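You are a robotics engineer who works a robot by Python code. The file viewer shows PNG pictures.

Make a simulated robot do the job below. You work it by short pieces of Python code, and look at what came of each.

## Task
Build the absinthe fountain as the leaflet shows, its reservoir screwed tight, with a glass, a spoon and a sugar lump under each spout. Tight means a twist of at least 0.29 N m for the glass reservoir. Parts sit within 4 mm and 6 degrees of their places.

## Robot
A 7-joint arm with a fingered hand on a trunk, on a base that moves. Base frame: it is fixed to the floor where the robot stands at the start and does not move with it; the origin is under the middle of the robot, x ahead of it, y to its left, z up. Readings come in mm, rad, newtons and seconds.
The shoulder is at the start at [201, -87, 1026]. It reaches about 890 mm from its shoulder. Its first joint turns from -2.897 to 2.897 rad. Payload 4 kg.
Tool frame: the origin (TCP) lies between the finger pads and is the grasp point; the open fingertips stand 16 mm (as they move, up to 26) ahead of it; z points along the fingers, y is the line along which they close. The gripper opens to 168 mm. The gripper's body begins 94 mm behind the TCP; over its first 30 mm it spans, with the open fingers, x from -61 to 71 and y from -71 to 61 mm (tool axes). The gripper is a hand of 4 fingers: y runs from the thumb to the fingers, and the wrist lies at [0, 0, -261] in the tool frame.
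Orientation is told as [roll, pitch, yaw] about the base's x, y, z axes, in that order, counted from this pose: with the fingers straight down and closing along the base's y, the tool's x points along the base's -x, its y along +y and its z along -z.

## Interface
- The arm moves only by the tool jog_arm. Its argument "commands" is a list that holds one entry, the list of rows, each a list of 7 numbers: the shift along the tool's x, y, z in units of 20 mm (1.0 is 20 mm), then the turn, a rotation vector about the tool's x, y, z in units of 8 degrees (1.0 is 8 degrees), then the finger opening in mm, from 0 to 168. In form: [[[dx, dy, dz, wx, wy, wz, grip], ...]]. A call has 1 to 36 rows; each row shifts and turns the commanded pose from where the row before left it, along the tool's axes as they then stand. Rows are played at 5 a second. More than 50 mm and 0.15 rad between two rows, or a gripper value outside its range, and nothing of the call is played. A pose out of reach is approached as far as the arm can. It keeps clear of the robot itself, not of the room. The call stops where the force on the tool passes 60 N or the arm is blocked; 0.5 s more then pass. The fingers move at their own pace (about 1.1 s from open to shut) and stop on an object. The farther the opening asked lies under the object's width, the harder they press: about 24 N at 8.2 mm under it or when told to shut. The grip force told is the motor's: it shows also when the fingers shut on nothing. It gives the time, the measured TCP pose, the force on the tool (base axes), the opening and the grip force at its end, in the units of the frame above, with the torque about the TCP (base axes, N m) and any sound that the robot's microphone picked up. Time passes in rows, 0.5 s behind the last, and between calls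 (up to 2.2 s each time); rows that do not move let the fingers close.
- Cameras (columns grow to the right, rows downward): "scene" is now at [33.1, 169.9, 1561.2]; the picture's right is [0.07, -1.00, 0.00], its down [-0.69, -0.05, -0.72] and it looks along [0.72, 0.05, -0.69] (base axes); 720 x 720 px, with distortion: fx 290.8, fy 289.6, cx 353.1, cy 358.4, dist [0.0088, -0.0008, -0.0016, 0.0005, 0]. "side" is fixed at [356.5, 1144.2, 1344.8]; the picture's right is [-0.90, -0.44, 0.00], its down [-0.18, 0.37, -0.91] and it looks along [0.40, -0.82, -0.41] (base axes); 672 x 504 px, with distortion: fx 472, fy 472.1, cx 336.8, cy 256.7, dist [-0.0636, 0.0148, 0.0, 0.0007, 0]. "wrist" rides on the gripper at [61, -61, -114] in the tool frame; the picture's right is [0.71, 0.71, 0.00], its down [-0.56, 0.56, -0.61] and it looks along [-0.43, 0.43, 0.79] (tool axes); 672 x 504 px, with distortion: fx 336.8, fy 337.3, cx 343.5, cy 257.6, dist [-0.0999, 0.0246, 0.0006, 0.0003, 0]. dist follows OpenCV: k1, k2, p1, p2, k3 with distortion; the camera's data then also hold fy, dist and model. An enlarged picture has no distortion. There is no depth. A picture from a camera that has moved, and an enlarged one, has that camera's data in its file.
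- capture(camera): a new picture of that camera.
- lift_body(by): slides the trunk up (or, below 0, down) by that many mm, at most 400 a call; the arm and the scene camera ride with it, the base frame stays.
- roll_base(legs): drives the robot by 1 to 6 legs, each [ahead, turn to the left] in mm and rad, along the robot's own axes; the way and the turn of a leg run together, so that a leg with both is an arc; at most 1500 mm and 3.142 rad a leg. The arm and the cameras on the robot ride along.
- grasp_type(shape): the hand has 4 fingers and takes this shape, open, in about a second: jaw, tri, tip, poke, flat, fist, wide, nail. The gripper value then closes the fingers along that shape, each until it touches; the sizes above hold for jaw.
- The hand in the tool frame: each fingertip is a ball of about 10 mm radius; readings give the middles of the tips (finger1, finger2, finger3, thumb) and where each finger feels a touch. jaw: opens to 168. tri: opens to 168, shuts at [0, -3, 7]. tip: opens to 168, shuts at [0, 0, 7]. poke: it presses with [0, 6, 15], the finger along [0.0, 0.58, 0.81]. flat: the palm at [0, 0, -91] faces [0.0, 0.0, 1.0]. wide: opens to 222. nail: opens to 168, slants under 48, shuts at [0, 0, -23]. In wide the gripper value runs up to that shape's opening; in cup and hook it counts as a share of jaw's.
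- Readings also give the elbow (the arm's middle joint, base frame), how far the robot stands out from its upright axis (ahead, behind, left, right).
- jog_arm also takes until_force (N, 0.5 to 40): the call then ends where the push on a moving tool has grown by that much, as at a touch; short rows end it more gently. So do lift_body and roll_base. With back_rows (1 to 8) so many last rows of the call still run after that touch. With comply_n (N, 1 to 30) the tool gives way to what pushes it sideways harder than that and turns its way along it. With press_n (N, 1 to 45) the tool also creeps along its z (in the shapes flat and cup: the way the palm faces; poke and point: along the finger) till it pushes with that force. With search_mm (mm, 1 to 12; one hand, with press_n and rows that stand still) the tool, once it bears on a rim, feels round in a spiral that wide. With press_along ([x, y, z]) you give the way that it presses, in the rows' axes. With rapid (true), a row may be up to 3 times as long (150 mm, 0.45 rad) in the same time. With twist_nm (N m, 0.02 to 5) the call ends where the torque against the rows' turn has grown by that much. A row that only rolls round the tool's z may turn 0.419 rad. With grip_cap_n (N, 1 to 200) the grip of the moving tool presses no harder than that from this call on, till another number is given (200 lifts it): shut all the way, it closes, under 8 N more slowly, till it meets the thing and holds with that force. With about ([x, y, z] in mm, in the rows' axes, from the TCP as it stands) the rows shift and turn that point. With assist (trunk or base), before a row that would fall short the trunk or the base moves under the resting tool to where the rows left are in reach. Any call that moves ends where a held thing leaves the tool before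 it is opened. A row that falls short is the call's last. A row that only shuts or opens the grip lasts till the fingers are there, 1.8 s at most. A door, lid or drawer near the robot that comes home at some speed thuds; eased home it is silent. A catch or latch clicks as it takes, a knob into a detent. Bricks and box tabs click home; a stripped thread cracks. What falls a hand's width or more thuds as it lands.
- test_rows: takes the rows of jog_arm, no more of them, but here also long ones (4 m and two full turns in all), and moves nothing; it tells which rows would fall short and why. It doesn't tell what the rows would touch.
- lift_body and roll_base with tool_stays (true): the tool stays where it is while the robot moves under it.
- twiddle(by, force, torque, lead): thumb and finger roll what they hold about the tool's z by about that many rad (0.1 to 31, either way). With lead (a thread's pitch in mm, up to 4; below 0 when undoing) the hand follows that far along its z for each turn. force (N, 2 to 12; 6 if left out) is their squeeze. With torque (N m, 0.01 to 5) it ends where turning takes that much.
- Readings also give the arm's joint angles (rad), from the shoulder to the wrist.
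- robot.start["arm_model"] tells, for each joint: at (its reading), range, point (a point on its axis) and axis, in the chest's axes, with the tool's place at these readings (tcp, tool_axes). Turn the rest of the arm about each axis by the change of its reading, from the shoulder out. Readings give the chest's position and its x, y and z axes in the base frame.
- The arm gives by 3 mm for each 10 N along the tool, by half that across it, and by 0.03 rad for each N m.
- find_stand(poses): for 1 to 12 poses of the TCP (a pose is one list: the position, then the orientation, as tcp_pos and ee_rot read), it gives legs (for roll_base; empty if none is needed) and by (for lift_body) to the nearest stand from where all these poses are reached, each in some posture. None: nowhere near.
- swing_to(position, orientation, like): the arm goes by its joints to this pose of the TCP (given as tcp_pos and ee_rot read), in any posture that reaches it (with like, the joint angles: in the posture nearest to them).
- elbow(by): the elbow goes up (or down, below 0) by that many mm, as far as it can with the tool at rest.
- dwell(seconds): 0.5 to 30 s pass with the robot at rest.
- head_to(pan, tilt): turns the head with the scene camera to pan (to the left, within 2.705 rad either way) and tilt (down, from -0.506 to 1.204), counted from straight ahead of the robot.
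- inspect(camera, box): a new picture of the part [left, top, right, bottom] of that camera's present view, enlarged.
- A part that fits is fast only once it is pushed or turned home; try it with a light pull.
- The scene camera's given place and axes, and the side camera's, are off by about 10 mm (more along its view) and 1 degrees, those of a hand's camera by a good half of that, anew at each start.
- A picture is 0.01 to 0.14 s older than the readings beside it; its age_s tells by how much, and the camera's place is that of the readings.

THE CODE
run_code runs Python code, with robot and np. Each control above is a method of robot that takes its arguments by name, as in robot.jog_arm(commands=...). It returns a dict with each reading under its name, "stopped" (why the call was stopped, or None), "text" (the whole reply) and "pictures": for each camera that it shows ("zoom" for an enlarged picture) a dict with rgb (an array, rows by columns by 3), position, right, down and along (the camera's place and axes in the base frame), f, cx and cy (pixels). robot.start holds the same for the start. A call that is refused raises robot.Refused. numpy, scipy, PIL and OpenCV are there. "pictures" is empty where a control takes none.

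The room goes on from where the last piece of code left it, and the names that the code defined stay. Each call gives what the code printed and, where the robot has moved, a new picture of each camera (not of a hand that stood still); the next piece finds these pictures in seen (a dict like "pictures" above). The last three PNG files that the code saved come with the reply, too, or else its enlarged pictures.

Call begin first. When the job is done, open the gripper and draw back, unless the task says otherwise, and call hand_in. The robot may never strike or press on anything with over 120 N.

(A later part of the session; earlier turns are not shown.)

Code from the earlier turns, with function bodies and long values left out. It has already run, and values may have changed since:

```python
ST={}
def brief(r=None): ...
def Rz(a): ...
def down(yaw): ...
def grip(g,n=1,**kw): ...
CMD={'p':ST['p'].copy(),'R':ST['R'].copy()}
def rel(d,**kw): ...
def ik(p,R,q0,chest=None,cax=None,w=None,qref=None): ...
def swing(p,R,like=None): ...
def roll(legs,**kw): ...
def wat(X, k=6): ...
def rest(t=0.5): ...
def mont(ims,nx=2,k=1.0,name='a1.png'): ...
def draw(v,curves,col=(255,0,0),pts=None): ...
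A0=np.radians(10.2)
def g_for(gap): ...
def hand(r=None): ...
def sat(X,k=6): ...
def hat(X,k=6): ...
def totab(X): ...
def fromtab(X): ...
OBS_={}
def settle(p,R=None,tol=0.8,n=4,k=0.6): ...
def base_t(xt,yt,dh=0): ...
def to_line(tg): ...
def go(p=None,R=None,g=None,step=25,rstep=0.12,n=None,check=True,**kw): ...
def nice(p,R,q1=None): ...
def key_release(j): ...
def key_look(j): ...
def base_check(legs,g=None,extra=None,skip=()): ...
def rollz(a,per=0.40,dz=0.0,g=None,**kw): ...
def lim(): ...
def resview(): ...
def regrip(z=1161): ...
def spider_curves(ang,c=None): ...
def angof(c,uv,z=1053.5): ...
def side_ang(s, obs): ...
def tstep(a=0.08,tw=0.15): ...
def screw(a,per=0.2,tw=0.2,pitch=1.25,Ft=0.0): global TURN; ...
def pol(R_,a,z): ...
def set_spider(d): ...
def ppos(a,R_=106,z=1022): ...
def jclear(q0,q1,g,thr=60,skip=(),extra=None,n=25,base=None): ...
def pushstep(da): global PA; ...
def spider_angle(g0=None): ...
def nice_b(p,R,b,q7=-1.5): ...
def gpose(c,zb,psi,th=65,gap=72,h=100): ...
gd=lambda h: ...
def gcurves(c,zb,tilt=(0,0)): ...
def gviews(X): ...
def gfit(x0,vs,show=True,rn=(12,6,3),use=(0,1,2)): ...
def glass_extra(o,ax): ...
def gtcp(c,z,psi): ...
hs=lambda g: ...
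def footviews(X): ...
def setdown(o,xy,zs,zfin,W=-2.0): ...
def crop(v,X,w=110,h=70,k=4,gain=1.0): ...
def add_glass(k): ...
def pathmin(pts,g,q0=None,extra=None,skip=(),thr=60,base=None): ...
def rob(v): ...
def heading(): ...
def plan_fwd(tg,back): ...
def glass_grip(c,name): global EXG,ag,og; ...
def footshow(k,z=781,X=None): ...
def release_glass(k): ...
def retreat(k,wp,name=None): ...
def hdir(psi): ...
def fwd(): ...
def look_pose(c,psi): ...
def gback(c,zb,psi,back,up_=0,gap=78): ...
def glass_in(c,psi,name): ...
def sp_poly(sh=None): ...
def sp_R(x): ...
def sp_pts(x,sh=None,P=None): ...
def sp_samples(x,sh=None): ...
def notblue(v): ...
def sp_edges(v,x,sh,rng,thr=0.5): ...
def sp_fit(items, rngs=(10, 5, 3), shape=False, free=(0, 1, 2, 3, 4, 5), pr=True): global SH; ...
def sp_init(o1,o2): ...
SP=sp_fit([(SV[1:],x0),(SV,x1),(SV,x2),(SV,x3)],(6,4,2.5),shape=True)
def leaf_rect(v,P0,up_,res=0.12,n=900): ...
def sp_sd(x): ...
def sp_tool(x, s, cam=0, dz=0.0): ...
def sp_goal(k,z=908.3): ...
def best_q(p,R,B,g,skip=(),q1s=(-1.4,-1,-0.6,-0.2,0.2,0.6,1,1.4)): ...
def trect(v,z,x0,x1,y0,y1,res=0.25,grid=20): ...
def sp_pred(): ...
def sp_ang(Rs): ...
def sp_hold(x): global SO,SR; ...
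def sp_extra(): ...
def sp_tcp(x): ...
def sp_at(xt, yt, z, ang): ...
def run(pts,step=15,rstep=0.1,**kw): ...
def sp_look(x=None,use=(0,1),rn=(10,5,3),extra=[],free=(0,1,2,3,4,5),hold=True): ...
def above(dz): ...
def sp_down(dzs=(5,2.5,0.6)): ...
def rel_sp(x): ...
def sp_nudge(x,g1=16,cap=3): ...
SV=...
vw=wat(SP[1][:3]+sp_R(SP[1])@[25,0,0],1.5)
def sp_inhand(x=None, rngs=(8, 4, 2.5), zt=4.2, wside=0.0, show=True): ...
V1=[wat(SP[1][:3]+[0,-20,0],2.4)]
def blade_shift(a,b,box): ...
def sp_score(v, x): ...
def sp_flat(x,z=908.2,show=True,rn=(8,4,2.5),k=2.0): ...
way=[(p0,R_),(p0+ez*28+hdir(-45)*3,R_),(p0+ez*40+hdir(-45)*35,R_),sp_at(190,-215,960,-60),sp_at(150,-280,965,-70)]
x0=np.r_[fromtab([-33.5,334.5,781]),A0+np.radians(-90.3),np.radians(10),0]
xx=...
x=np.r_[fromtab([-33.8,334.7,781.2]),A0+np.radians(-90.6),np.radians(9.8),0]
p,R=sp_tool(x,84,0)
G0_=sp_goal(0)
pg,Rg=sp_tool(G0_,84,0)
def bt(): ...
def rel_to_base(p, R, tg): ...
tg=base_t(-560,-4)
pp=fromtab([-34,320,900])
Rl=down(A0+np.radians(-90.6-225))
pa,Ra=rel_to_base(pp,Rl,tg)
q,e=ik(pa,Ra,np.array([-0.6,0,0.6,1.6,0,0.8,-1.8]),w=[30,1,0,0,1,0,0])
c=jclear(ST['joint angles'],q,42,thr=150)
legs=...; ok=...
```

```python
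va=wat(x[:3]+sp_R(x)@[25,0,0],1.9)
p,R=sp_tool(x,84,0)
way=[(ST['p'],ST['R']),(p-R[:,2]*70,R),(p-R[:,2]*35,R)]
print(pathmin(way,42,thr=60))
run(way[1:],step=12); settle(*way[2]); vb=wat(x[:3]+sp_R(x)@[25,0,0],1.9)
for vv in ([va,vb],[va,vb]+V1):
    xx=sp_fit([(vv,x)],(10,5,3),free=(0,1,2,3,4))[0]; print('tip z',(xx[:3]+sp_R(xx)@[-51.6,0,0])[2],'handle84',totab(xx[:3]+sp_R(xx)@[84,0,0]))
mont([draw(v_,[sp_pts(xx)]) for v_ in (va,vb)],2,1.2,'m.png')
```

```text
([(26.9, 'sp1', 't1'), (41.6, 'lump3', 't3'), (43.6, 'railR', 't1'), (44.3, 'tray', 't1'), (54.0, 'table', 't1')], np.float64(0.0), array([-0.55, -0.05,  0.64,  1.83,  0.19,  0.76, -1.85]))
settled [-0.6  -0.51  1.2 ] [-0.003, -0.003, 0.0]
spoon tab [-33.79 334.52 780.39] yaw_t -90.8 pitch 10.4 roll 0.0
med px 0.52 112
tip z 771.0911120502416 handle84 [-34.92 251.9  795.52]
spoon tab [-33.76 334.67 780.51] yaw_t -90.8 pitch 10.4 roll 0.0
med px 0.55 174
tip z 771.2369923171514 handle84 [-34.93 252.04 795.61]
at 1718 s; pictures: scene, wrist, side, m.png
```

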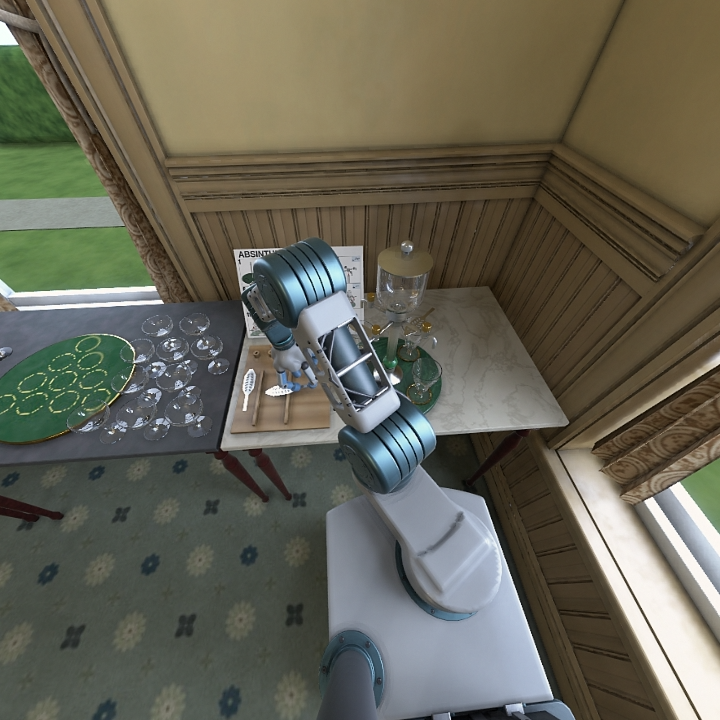

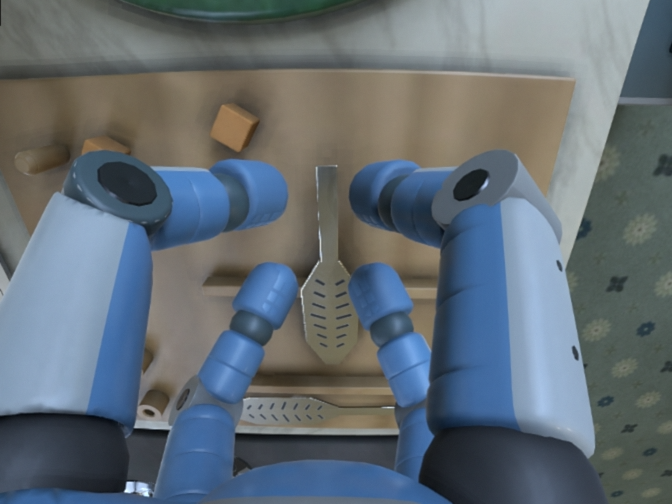

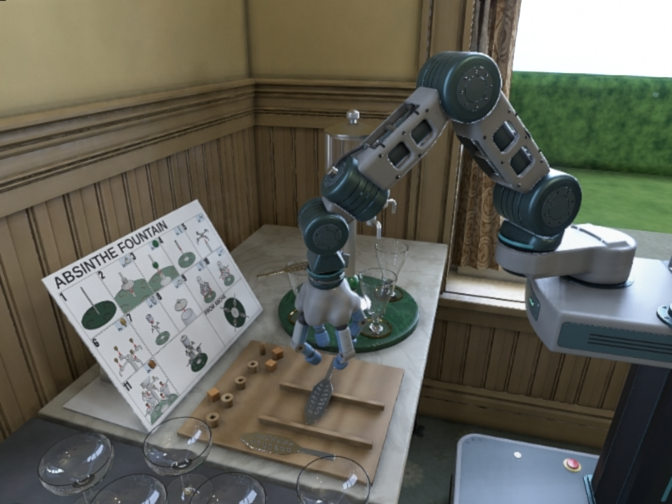

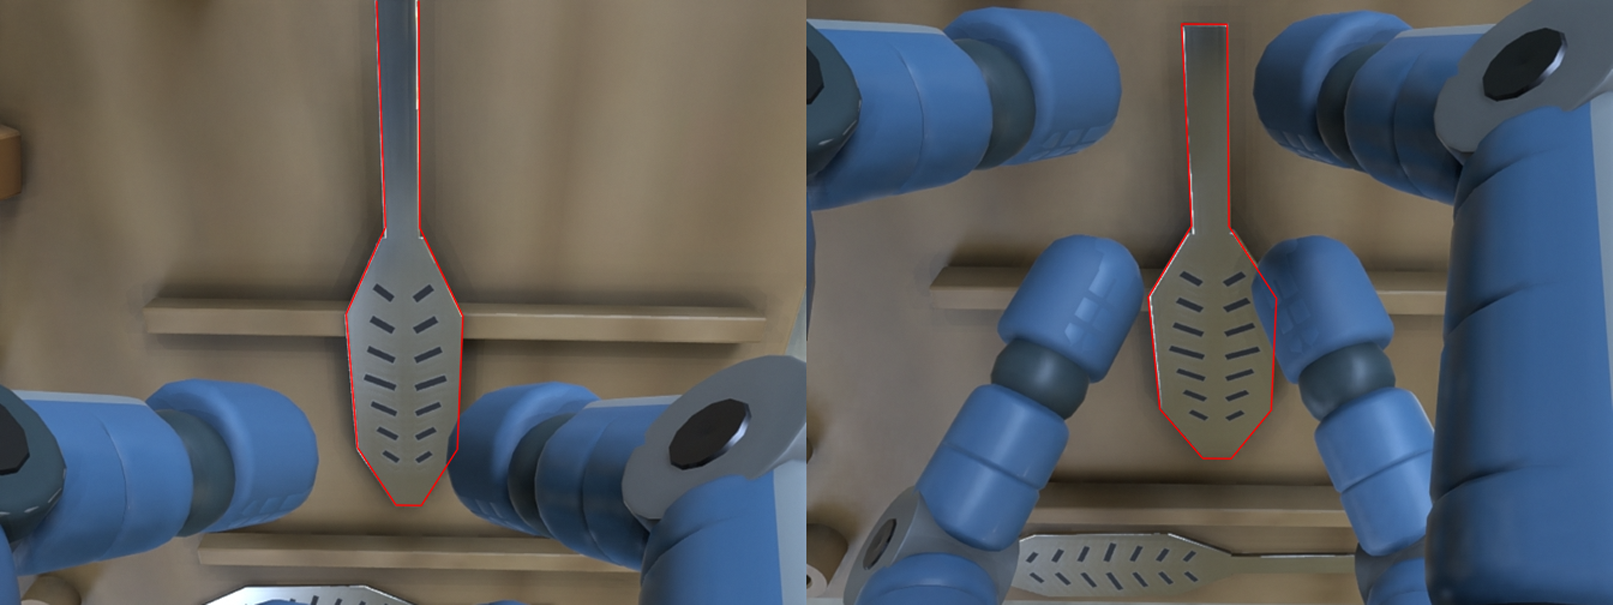

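```python
x=xx.copy(); SP[1]=x.copy(); OBS_['sp1']=sp_sd(x)
p,R=sp_tool(x,84,0)
grip(g_for(20),2); go(p-R[:,2]*20,R,step=5); settle(p-R[:,2]*20,R,n=2)
r=go(CMD['p']+R[:,2]*12,step=4,until_force=4); settle(p-R[:,2]*8,R,n=2)
r=go(CMD['p']+R[:,2]*8,step=2,until_force=4); settle(p,R,n=2); brief(); hand(); print(rel_sp(x))
c_=x[:3]+sp_R(x)@[83,0,0]
mont([draw(wat(c_,2.5),[sp_pts(x)]),sat(c_,6)],2,1.2,'m.png')
```

```text
settled [ 0.53 -0.82 -0.61] [0.006, -0.004, -0.003]
settled [-0.32 -0.44  0.48] [-0.003, 0.004, 0.001]
settled [-1.08  1.24 -0.99] [-0.004, 0.004, -0.0]
t 1727.6 tcp [683.3 489.2 802.5] rot [-0.129, 0.122, 0.941] F [ 0.1  0.1 -0.3] M [0.0, -0.01, 0.01] w 35.8 gf 0.0 q [-0.53, -0.08, 0.72, 1.84, 0.19, 0.68, -1.83] 
w 35.8 gf 0.0 tips [[27.5, 0.6, 6.0], [-0.2, 27.6, 5.5], [-27.4, -0.4, 5.8], [0.5, -28.1, 6.7]] touch []
[85.53  0.89  0.72]
at 1728 s; pictures: scene, wrist, side, m.png
```

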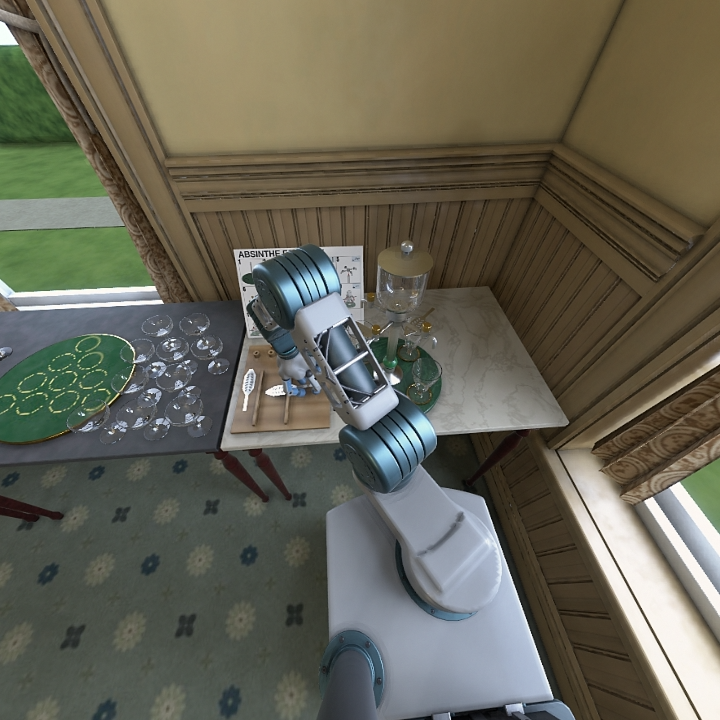

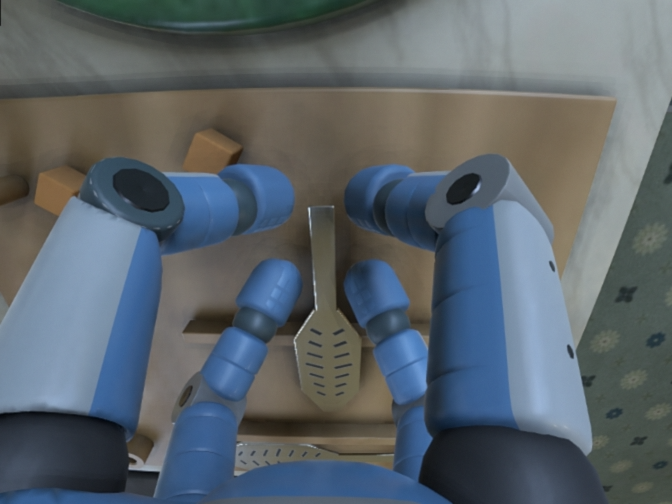

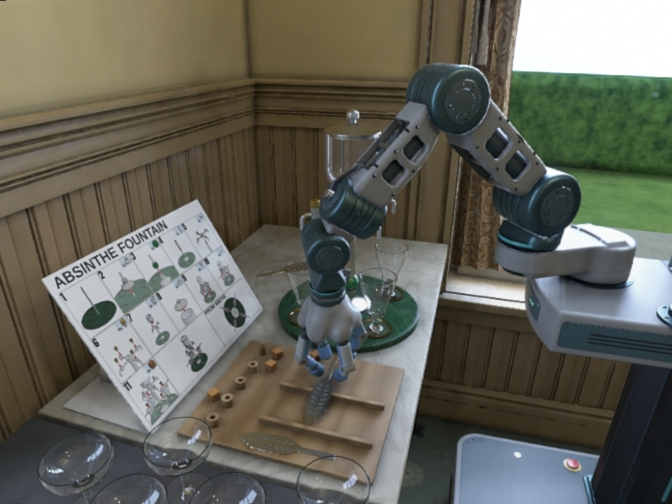

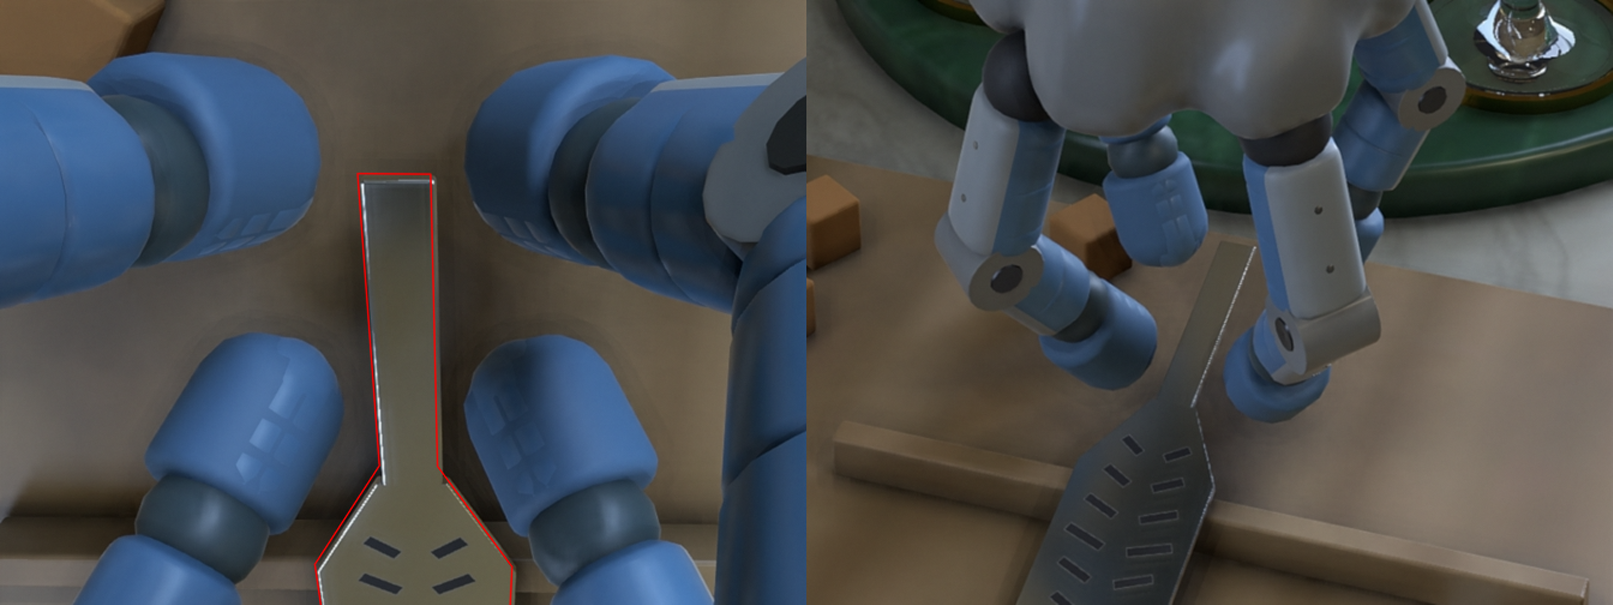

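```python
for i in range(3):
    T=rel_sp(x); d=np.array([83.5,0,-1.3])-T
    if abs(d[2])<0.6 and abs(d[1])<1.0 and abs(d[0])<1.5: break
    rel(sp_R(x)@(d*0.8),step=1,check=False); rest(0.5); print(rel_sp(x))
grip(19,2,grip_cap_n=12); grip(10,3,grip_cap_n=12); hand(); brief()
sp_hold(x)
rel([0,0,10],step=2.5,check=False); rel([0,0,25],step=6,check=False); hand(); brief()
xa=sp_inhand()
```

```text
[84.3  -1.11 -1.9 ]
[84.    1.35 -2.45]
[82.64 -0.52 -1.39]
STOPPED stopped in row 2: the held thing left the tool; the commanded pose is now the measured one
STOPPED stopped in row 1: the held thing left the tool; the commanded pose is now the measured one
w 16.6 gf 12.0 tips [[10.1, -0.2, 2.7], [0.0, 11.3, 2.7], [-10.4, 0.0, 2.8], [-0.3, -11.6, 3.2]] touch []
t 1734.8 tcp [681.5 491.4 799.9] rot [-0.129, 0.122, 0.941] F [-0.4 -0.5  0.8] M [-0.01, 0.0, 0.01] w 16.6 gf 12.0 q [-0.53, -0.08, 0.74, 1.83, 0.18, 0.68, -1.83] STOP:stopped in row 1: the held thing left the tool; the commanded pose is now the measured one
tips middle on spoon: s 82.6 t -0.5 n -1.4
w 11.0 gf 0.1 tips [[13.3, 0.7, 5.7], [0.2, 15.4, 6.9], [-14.0, 0.4, 6.7], [0.2, -14.6, 6.7]] touch []
t 1737.7 tcp [681.1 493.  833.4] rot [-0.129, 0.125, 0.94] F [-0.6  0.4  0.2] M [-0.01, 0.02, 0.02] w 11.0 gf 0.1 q [-0.53, -0.09, 0.64, 1.84, 0.2, 0.76, -1.84] 
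spoon tab [-33.4  335.8  815.47] yaw_t -91.4 pitch 9.7 roll 1.6 med 0.95 27
tips middle on spoon: s 81.9 t -0.2 n -1.8
at 1738 s; pictures: scene, wrist, side, m.png
```

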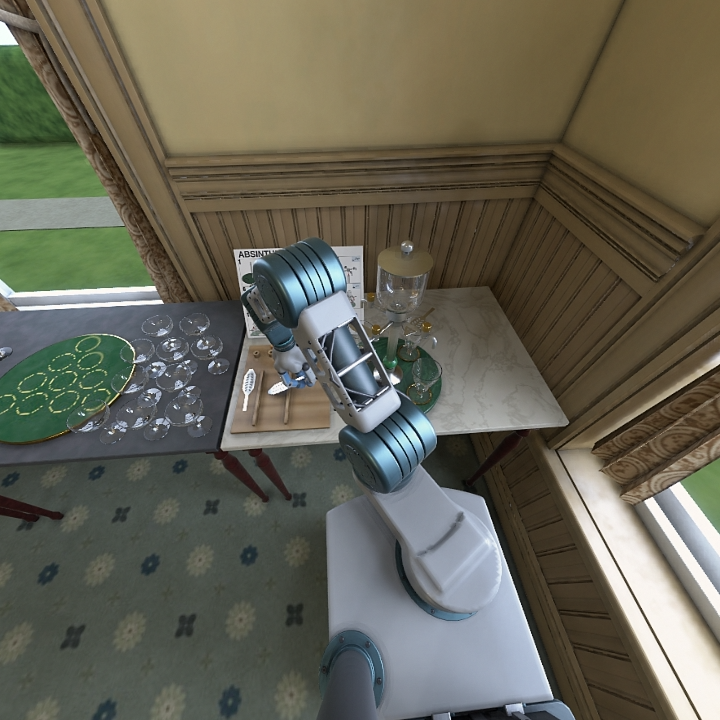

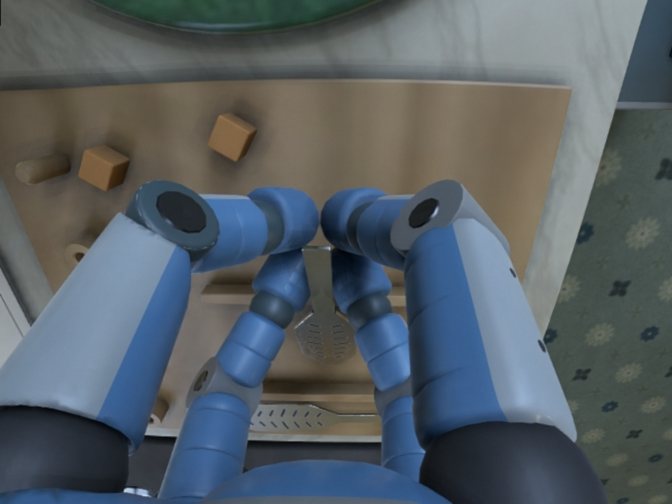

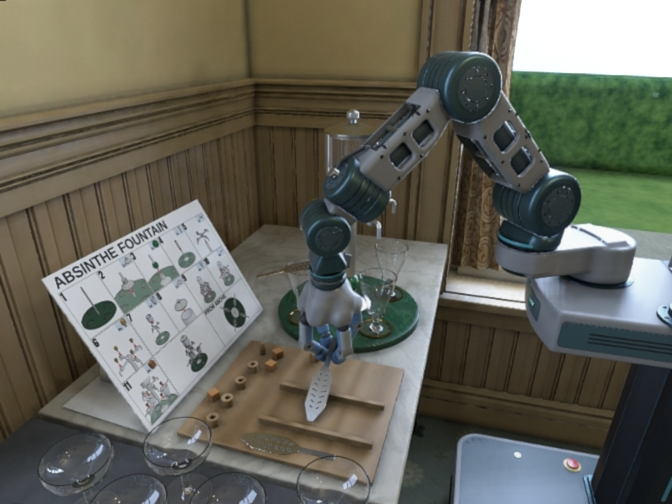

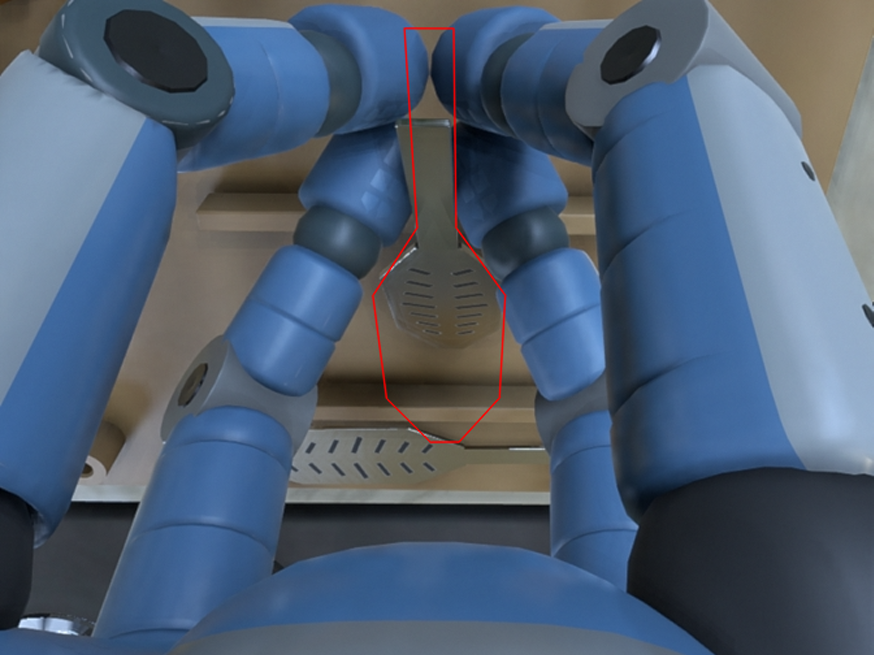

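```python
c_=x[:3]+sp_R(x)@[30,0,15]
vs=[wat(c_,2.2),sat(c_,6),hat(c_,6)]
x0=x.copy(); x0[4]=np.radians(26); x0[:3]=x[:3]+sp_R(x)@[-51.6,0,0]+sp_R(x0)@[51.6,0,0]
xf=sp_fit([(vs[:2],x0)],(16,10,5,3))[0]; print('tip',totab(xf[:3]+sp_R(xf)@[-51.6,0,0]),'was',totab(x[:3]+sp_R(x)@[-51.6,0,0]),rel_sp(xf))
mont([draw(vs[0],[sp_pts(xf)]),vs[1],draw(vs[1],[sp_pts(xf)]),draw(vs[2],[sp_pts(xf)])[100:604,24:]],2,1.3,'m.png')
```

```text
spoon tab [-34.95 333.99 797.87] yaw_t -91.2 pitch 30.5 roll 1.7
med px 0.65 92
tip [-33.99 378.46 771.72] was [-33.04 385.42 771.24] [ 83.3    0.67 -14.63]
at 1738 s; pictures: m.png
```

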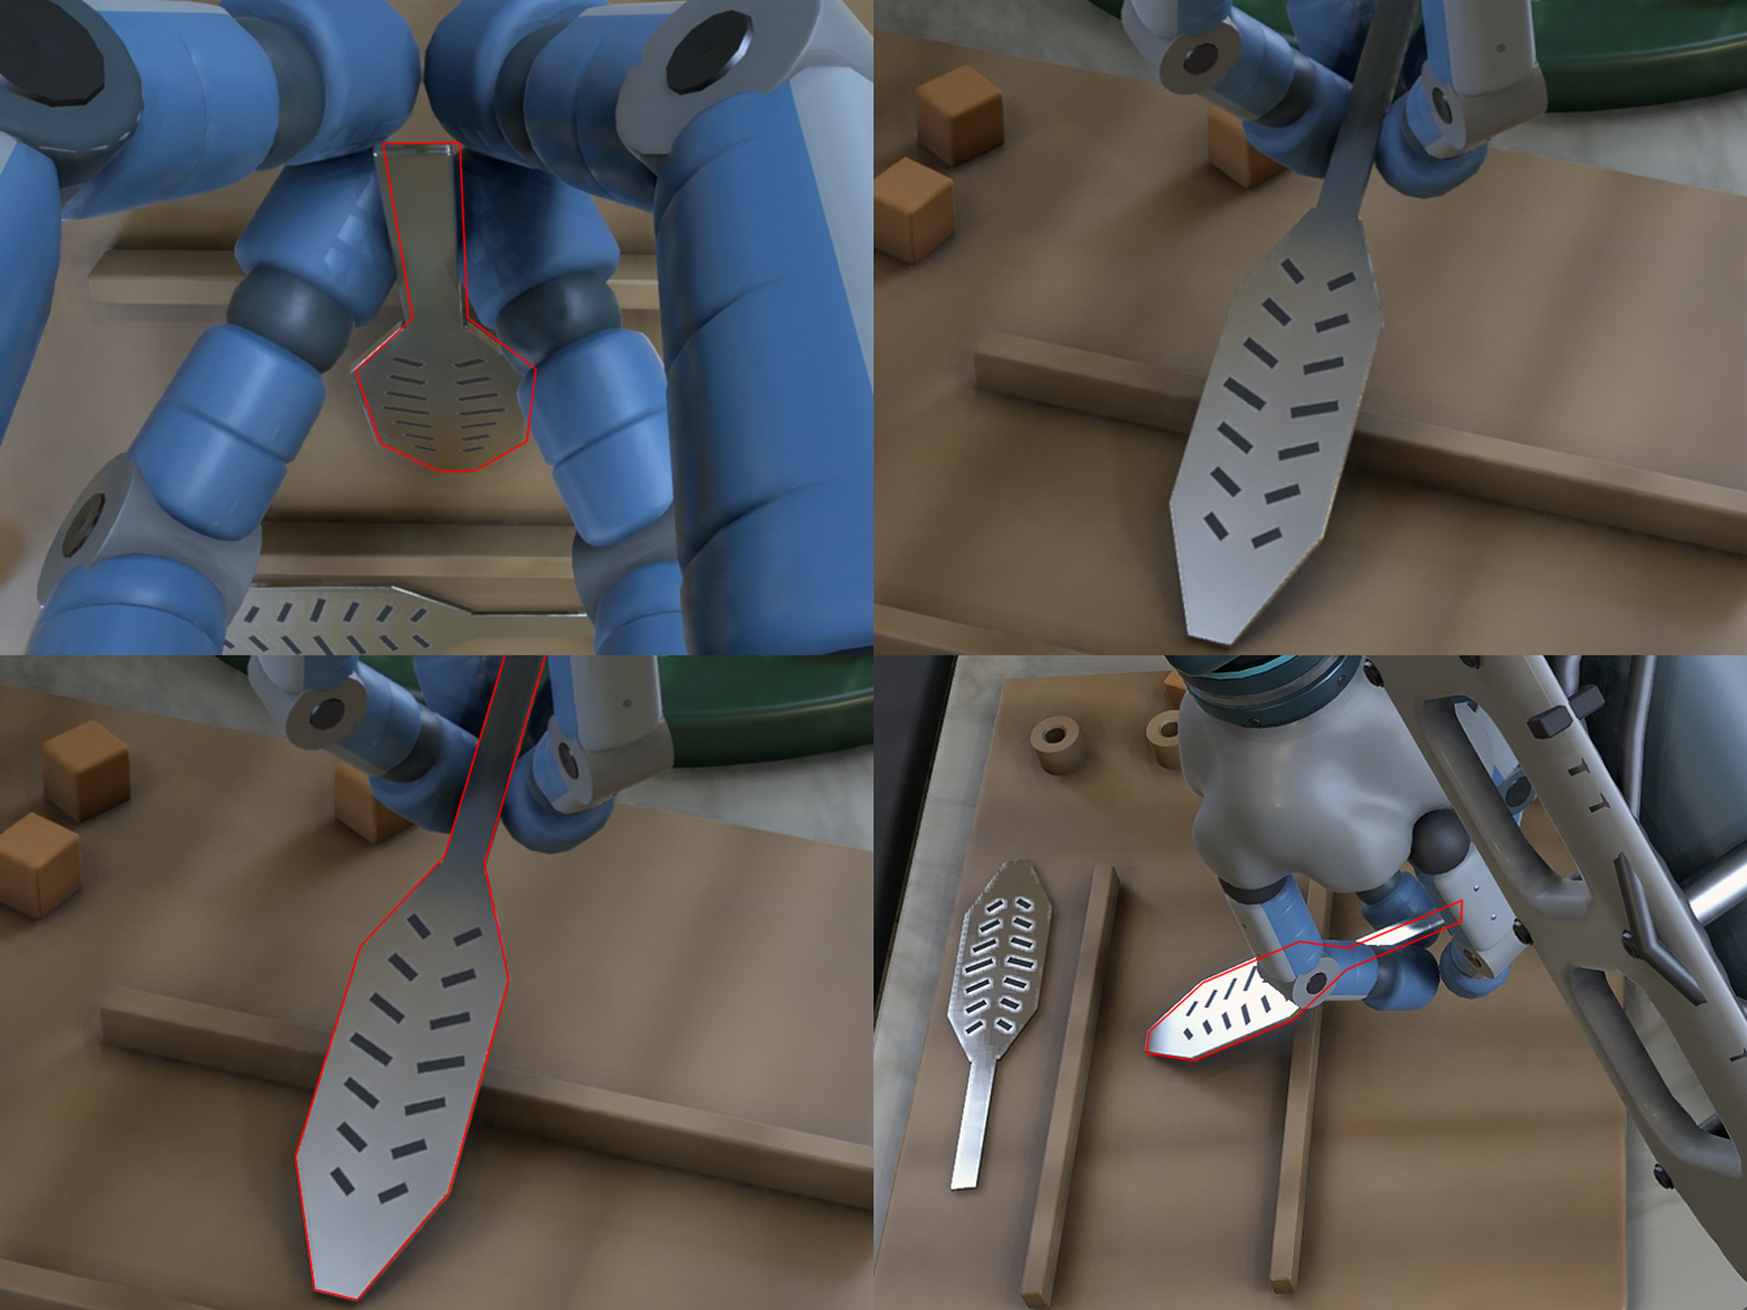

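```python
r=rel([0,0,-25],step=2.5,check=False,until_force=4); r=rel([0,0,-13],step=1.5,check=False,until_force=4); brief()
vs=[wat(c_,2.2),sat(c_,6)]
x0=x.copy(); x0[4]=np.radians(13); x0[:3]=x[:3]+sp_R(x)@[-51.6,0,0]+sp_R(x0)@[51.6,0,0]
xf=sp_fit([(vs[:2],x0)],(16,10,5,3))[0]; print('tip',totab(xf[:3]+sp_R(xf)@[-51.6,0,0]),rel_sp(xf))
mont([draw(vs[0],[sp_pts(xf)]),draw(vs[1],[sp_pts(xf)])],2,1.3,'m.png')
```

```text
t 1742.1 tcp [682.5 493.5 796.6] rot [-0.129, 0.125, 0.939] F [-0.5  0.2 -0.8] M [0.01, 0.01, 0.02] w 11.0 gf 0.0 q [-0.52, -0.09, 0.74, 1.82, 0.18, 0.67, -1.82] 
spoon tab [-33.99 341.04 780.56] yaw_t -90.6 pitch 13.6 roll 5.1
med px 0.46 86
tip [-33.46 391.2  768.47] [ 86.01  -0.09 -10.34]
at 1742 s; pictures: scene, wrist, side, m.png
```

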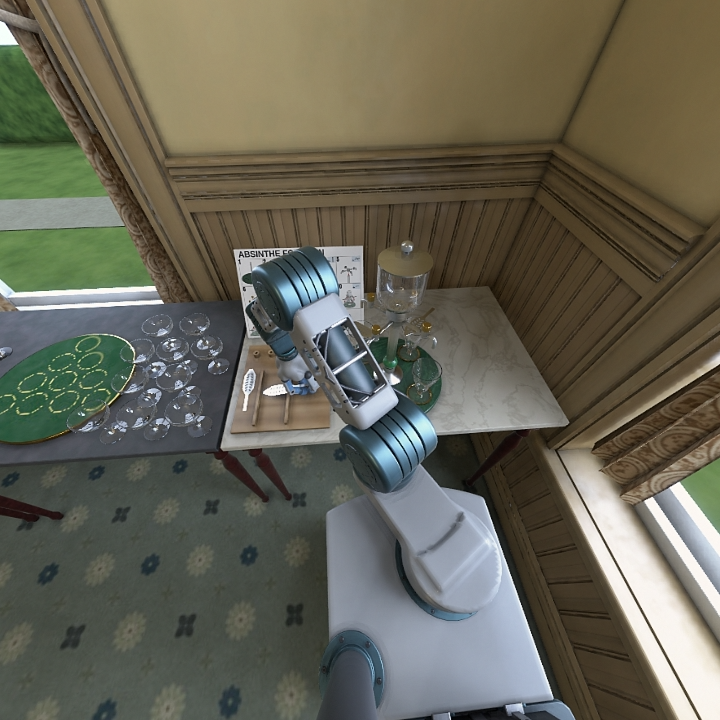

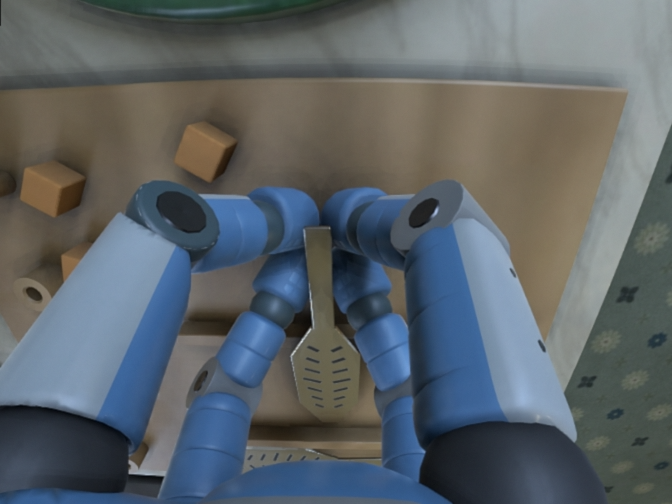

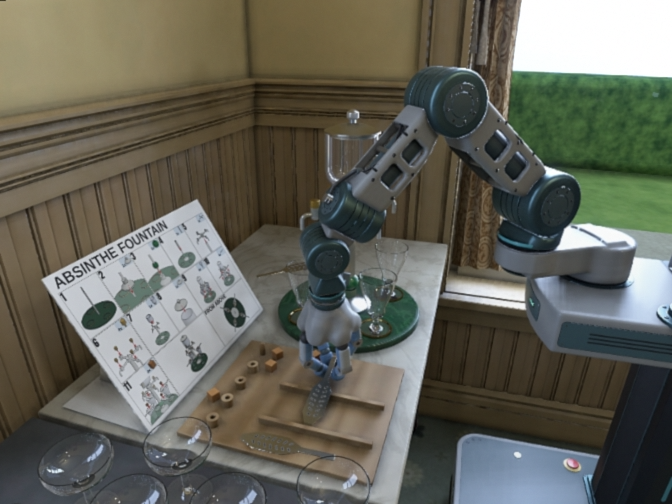

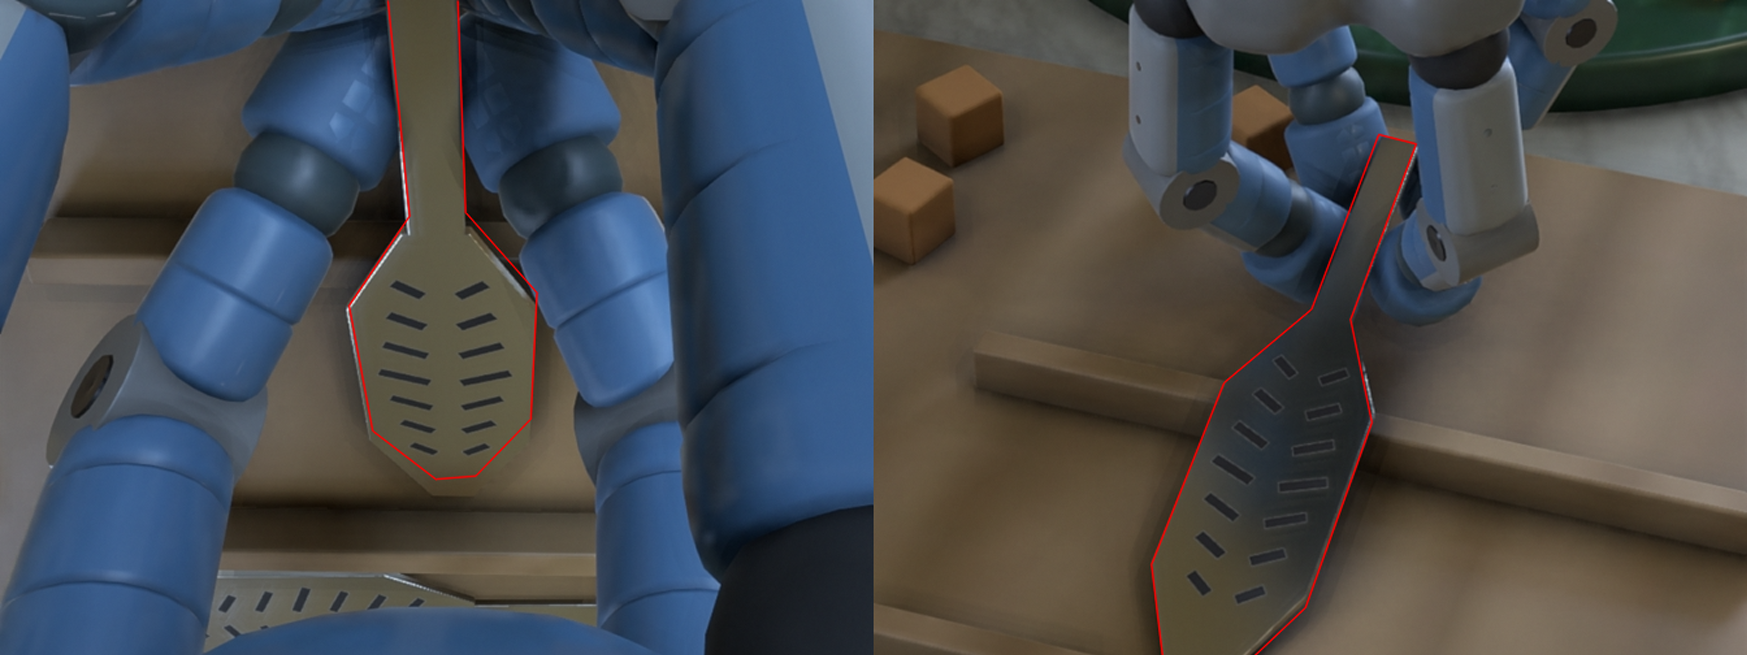

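```python
for g_ in (14,18,22,26,30,36): grip(g_,2)
hand(); rel([0,0,4],step=2,check=False); rest(0.5)
c_=x[:3]+sp_R(x)@[35,0,0]
vs=[wat(c_,1.9),sat(c_,6)]
x0=x.copy(); x0[:3]+=hdir(90)*3
xf=sp_fit([(vs[:1],x0)],(16,10,5,3),free=(0,1,2,3,4))[0]; print('tip',totab(xf[:3]+sp_R(xf)@[-51.6,0,0]),rel_sp(xf))
mont([draw(vs[0],[sp_pts(xf)]),draw(vs[1],[sp_pts(xf)])],2,1.3,'m.png')
```

```text
w 35.2 gf 0.0 tips [[26.9, -0.3, 6.3], [0.1, 27.2, 6.6], [-26.4, -0.5, 6.7], [-0.3, -26.9, 7.5]] touch []
spoon tab [-33.98 341.04 780.83] yaw_t -90.7 pitch 9.8 roll 0.0
med px 0.29 62
tip [-33.36 391.88 772.05] [87.68 -0.39 -1.89]
at 1748 s; pictures: scene, wrist, side, m.png
```

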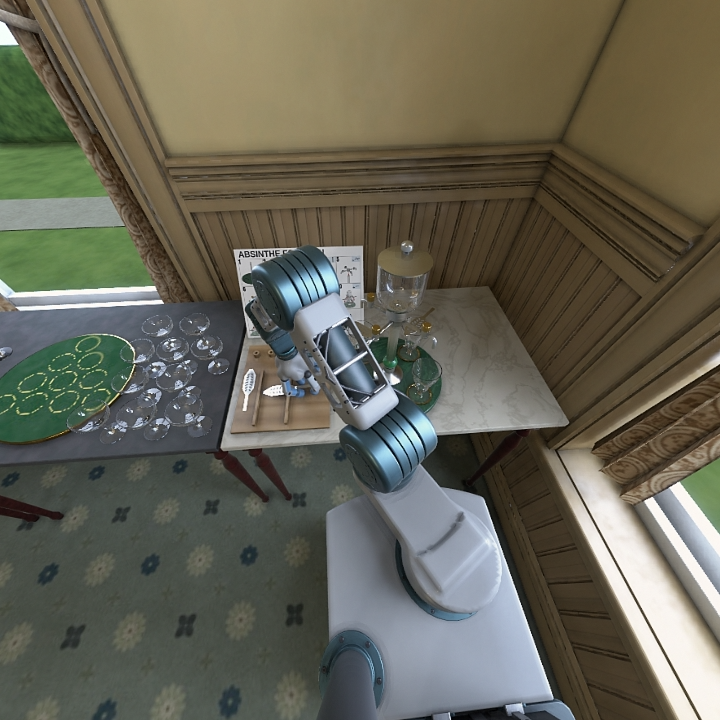

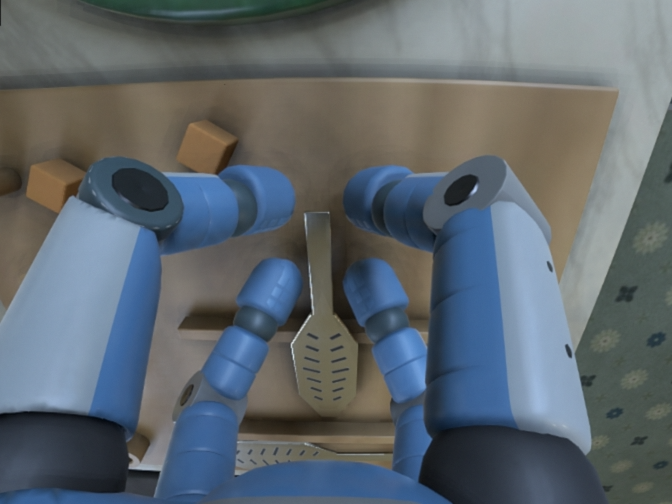

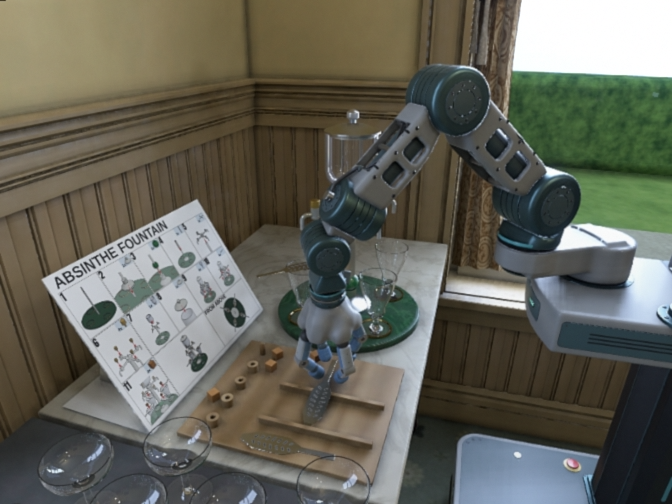

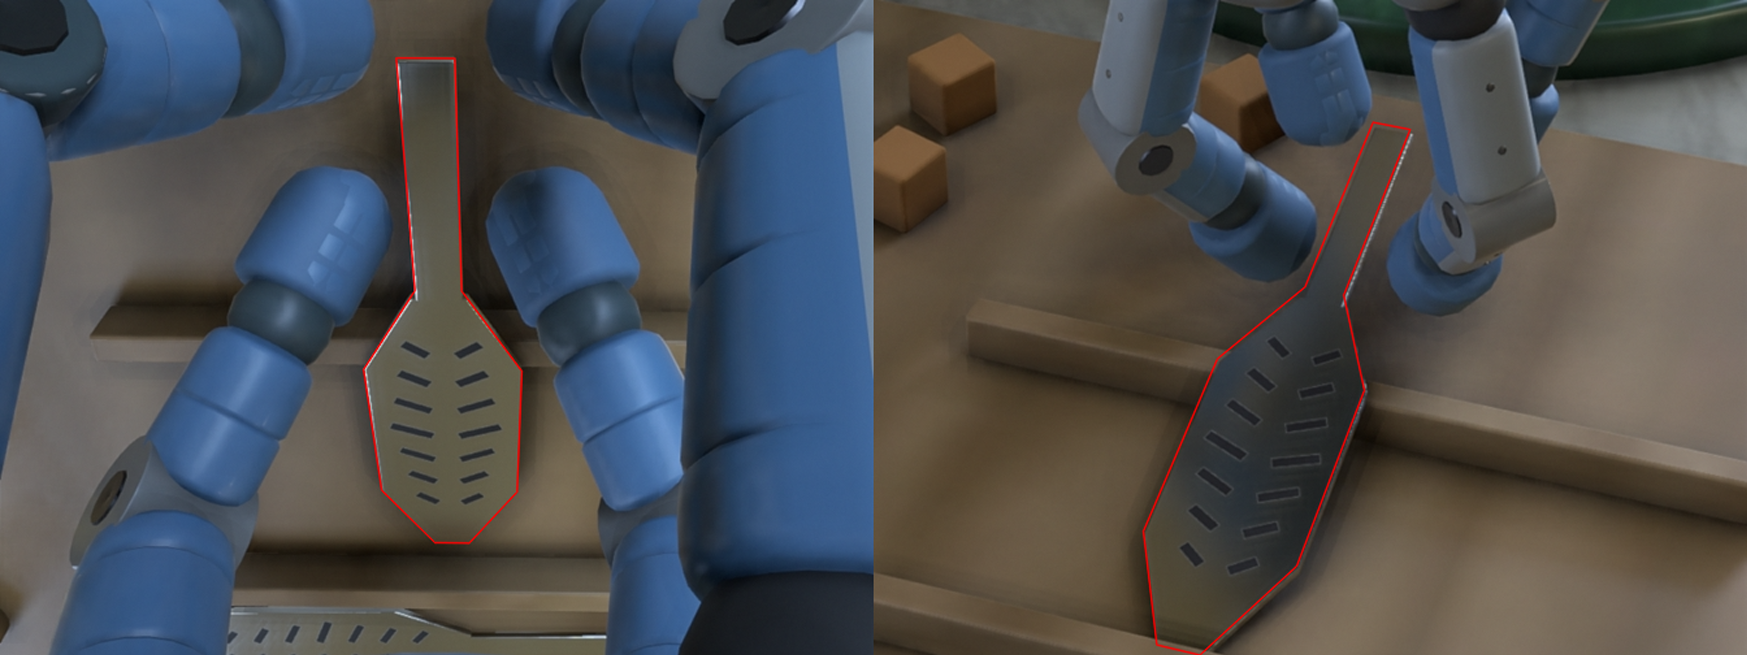

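```python
import re,ast
def touches(r=None):
    r=r or ST
    L=[l for l in r['text'].split('\n') if l.startswith('touch')]
    if not L: return [None]*4
    s=L[0].split(':',1)[1].strip(); s=re.sub(r'(?<=[\[ ])-(?=[,\]])','None',s)
    return ast.literal_eval(s)
def tinfo(n=3):
    T=[];P=[]
    for i in range(n):
        if i: rest(0.5)
        t=touches(); T.append([[np.nan]*3 if a is None else a for a in t]); P.append(ST['fingertips'])
    T=np.array(T,float); P=np.array(P,float)
    with np.errstate(all='ignore'):
        import warnings; warnings.simplefilter('ignore'); Tm=np.nanmean(T,0)
    print('w',ST['grip_width'],'gf',ST['grip_force'],'touch z',Tm[:,2].round(1),'tip z',P.mean(0)[:,2].round(1),'tip r',np.linalg.norm(P.mean(0)[:,:2],axis=1).round(1)); return Tm,P.mean(0)
def to_spoon(x,tgt,n=4,tol=(1.5,0.9,0.6)):
    for i in range(n):
        T=rel_sp(x); d=np.array(tgt)-T
        if np.all(np.abs(d)<tol): break
        rel(sp_R(x)@(d*(0.8 if i==0 else 0.55)),step=1,check=False); rest(0.5)
    print('tips at',rel_sp(x))
x=xf.copy(); SP[1]=x.copy(); OBS_['sp1']=sp_sd(x)
p,R=sp_tool(x,83,0,dz=1.2); go(p,R,step=1.5)
to_spoon(x,[83,0,0.0])
grip(16,6,grip_cap_n=3); Tm,P=tinfo()
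```

```text
tips at [82.72  0.37 -0.03]
w 19.5 gf 3.4 touch z [8.2 7.  6.7 7.9] tip z [7.  6.  5.9 6.7] tip r [17.3 18.  18.9 18.9]
at 1752 s; pictures: scene, wrist, side
```

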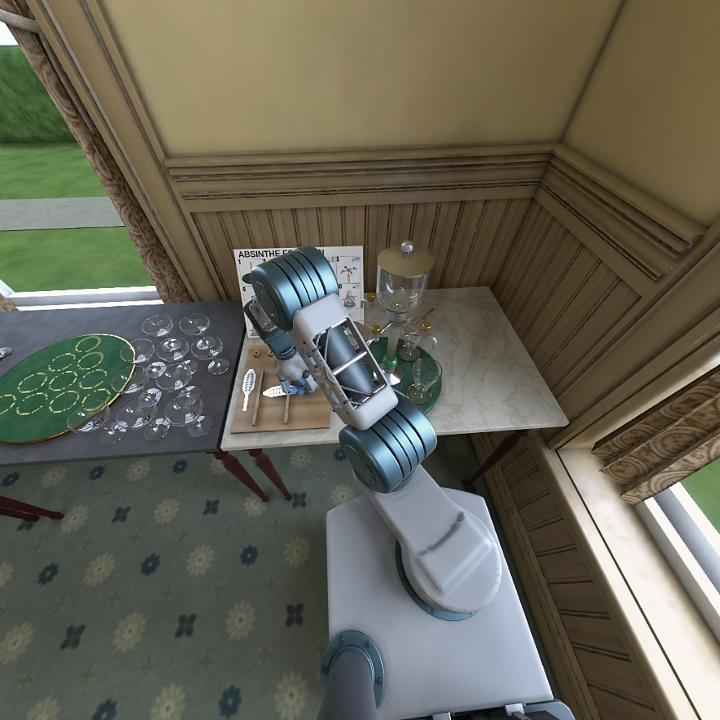

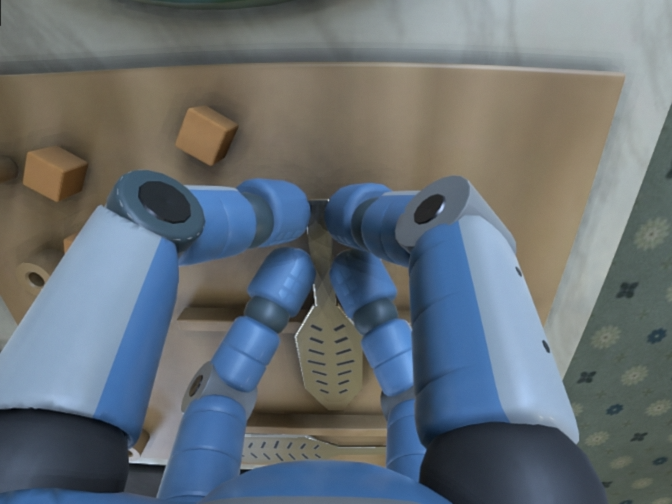

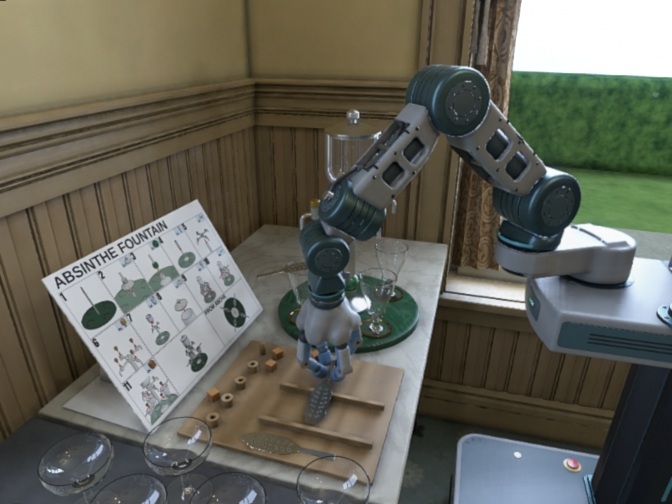

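```python
for cap_ in (5,7.5,10):
    r=grip(10,3,grip_cap_n=cap_); Tm,P=tinfo(2)
    if r['stopped'] or np.isnan(Tm[:,2]).any() or np.abs(Tm[:,2]-P[:,2]).mean()>2.3: break
```

```text
w 20.0 gf 4.5 touch z [8.4 7.4 7.2 7.8] tip z [5.6 6.  5.9 6.7] tip r [15.8 18.  18.9 18.9]
STOPPED stopped in row 3: the held thing left the tool; the commanded pose is now the measured one
w 18.0 gf 7.6 touch z [ nan 10.8 14.2  nan] tip z [3.4 4.  3.7 3.9] tip r [ 9.2 14.  12.9 12.9]
at 1755 s; pictures: scene, wrist, side
```

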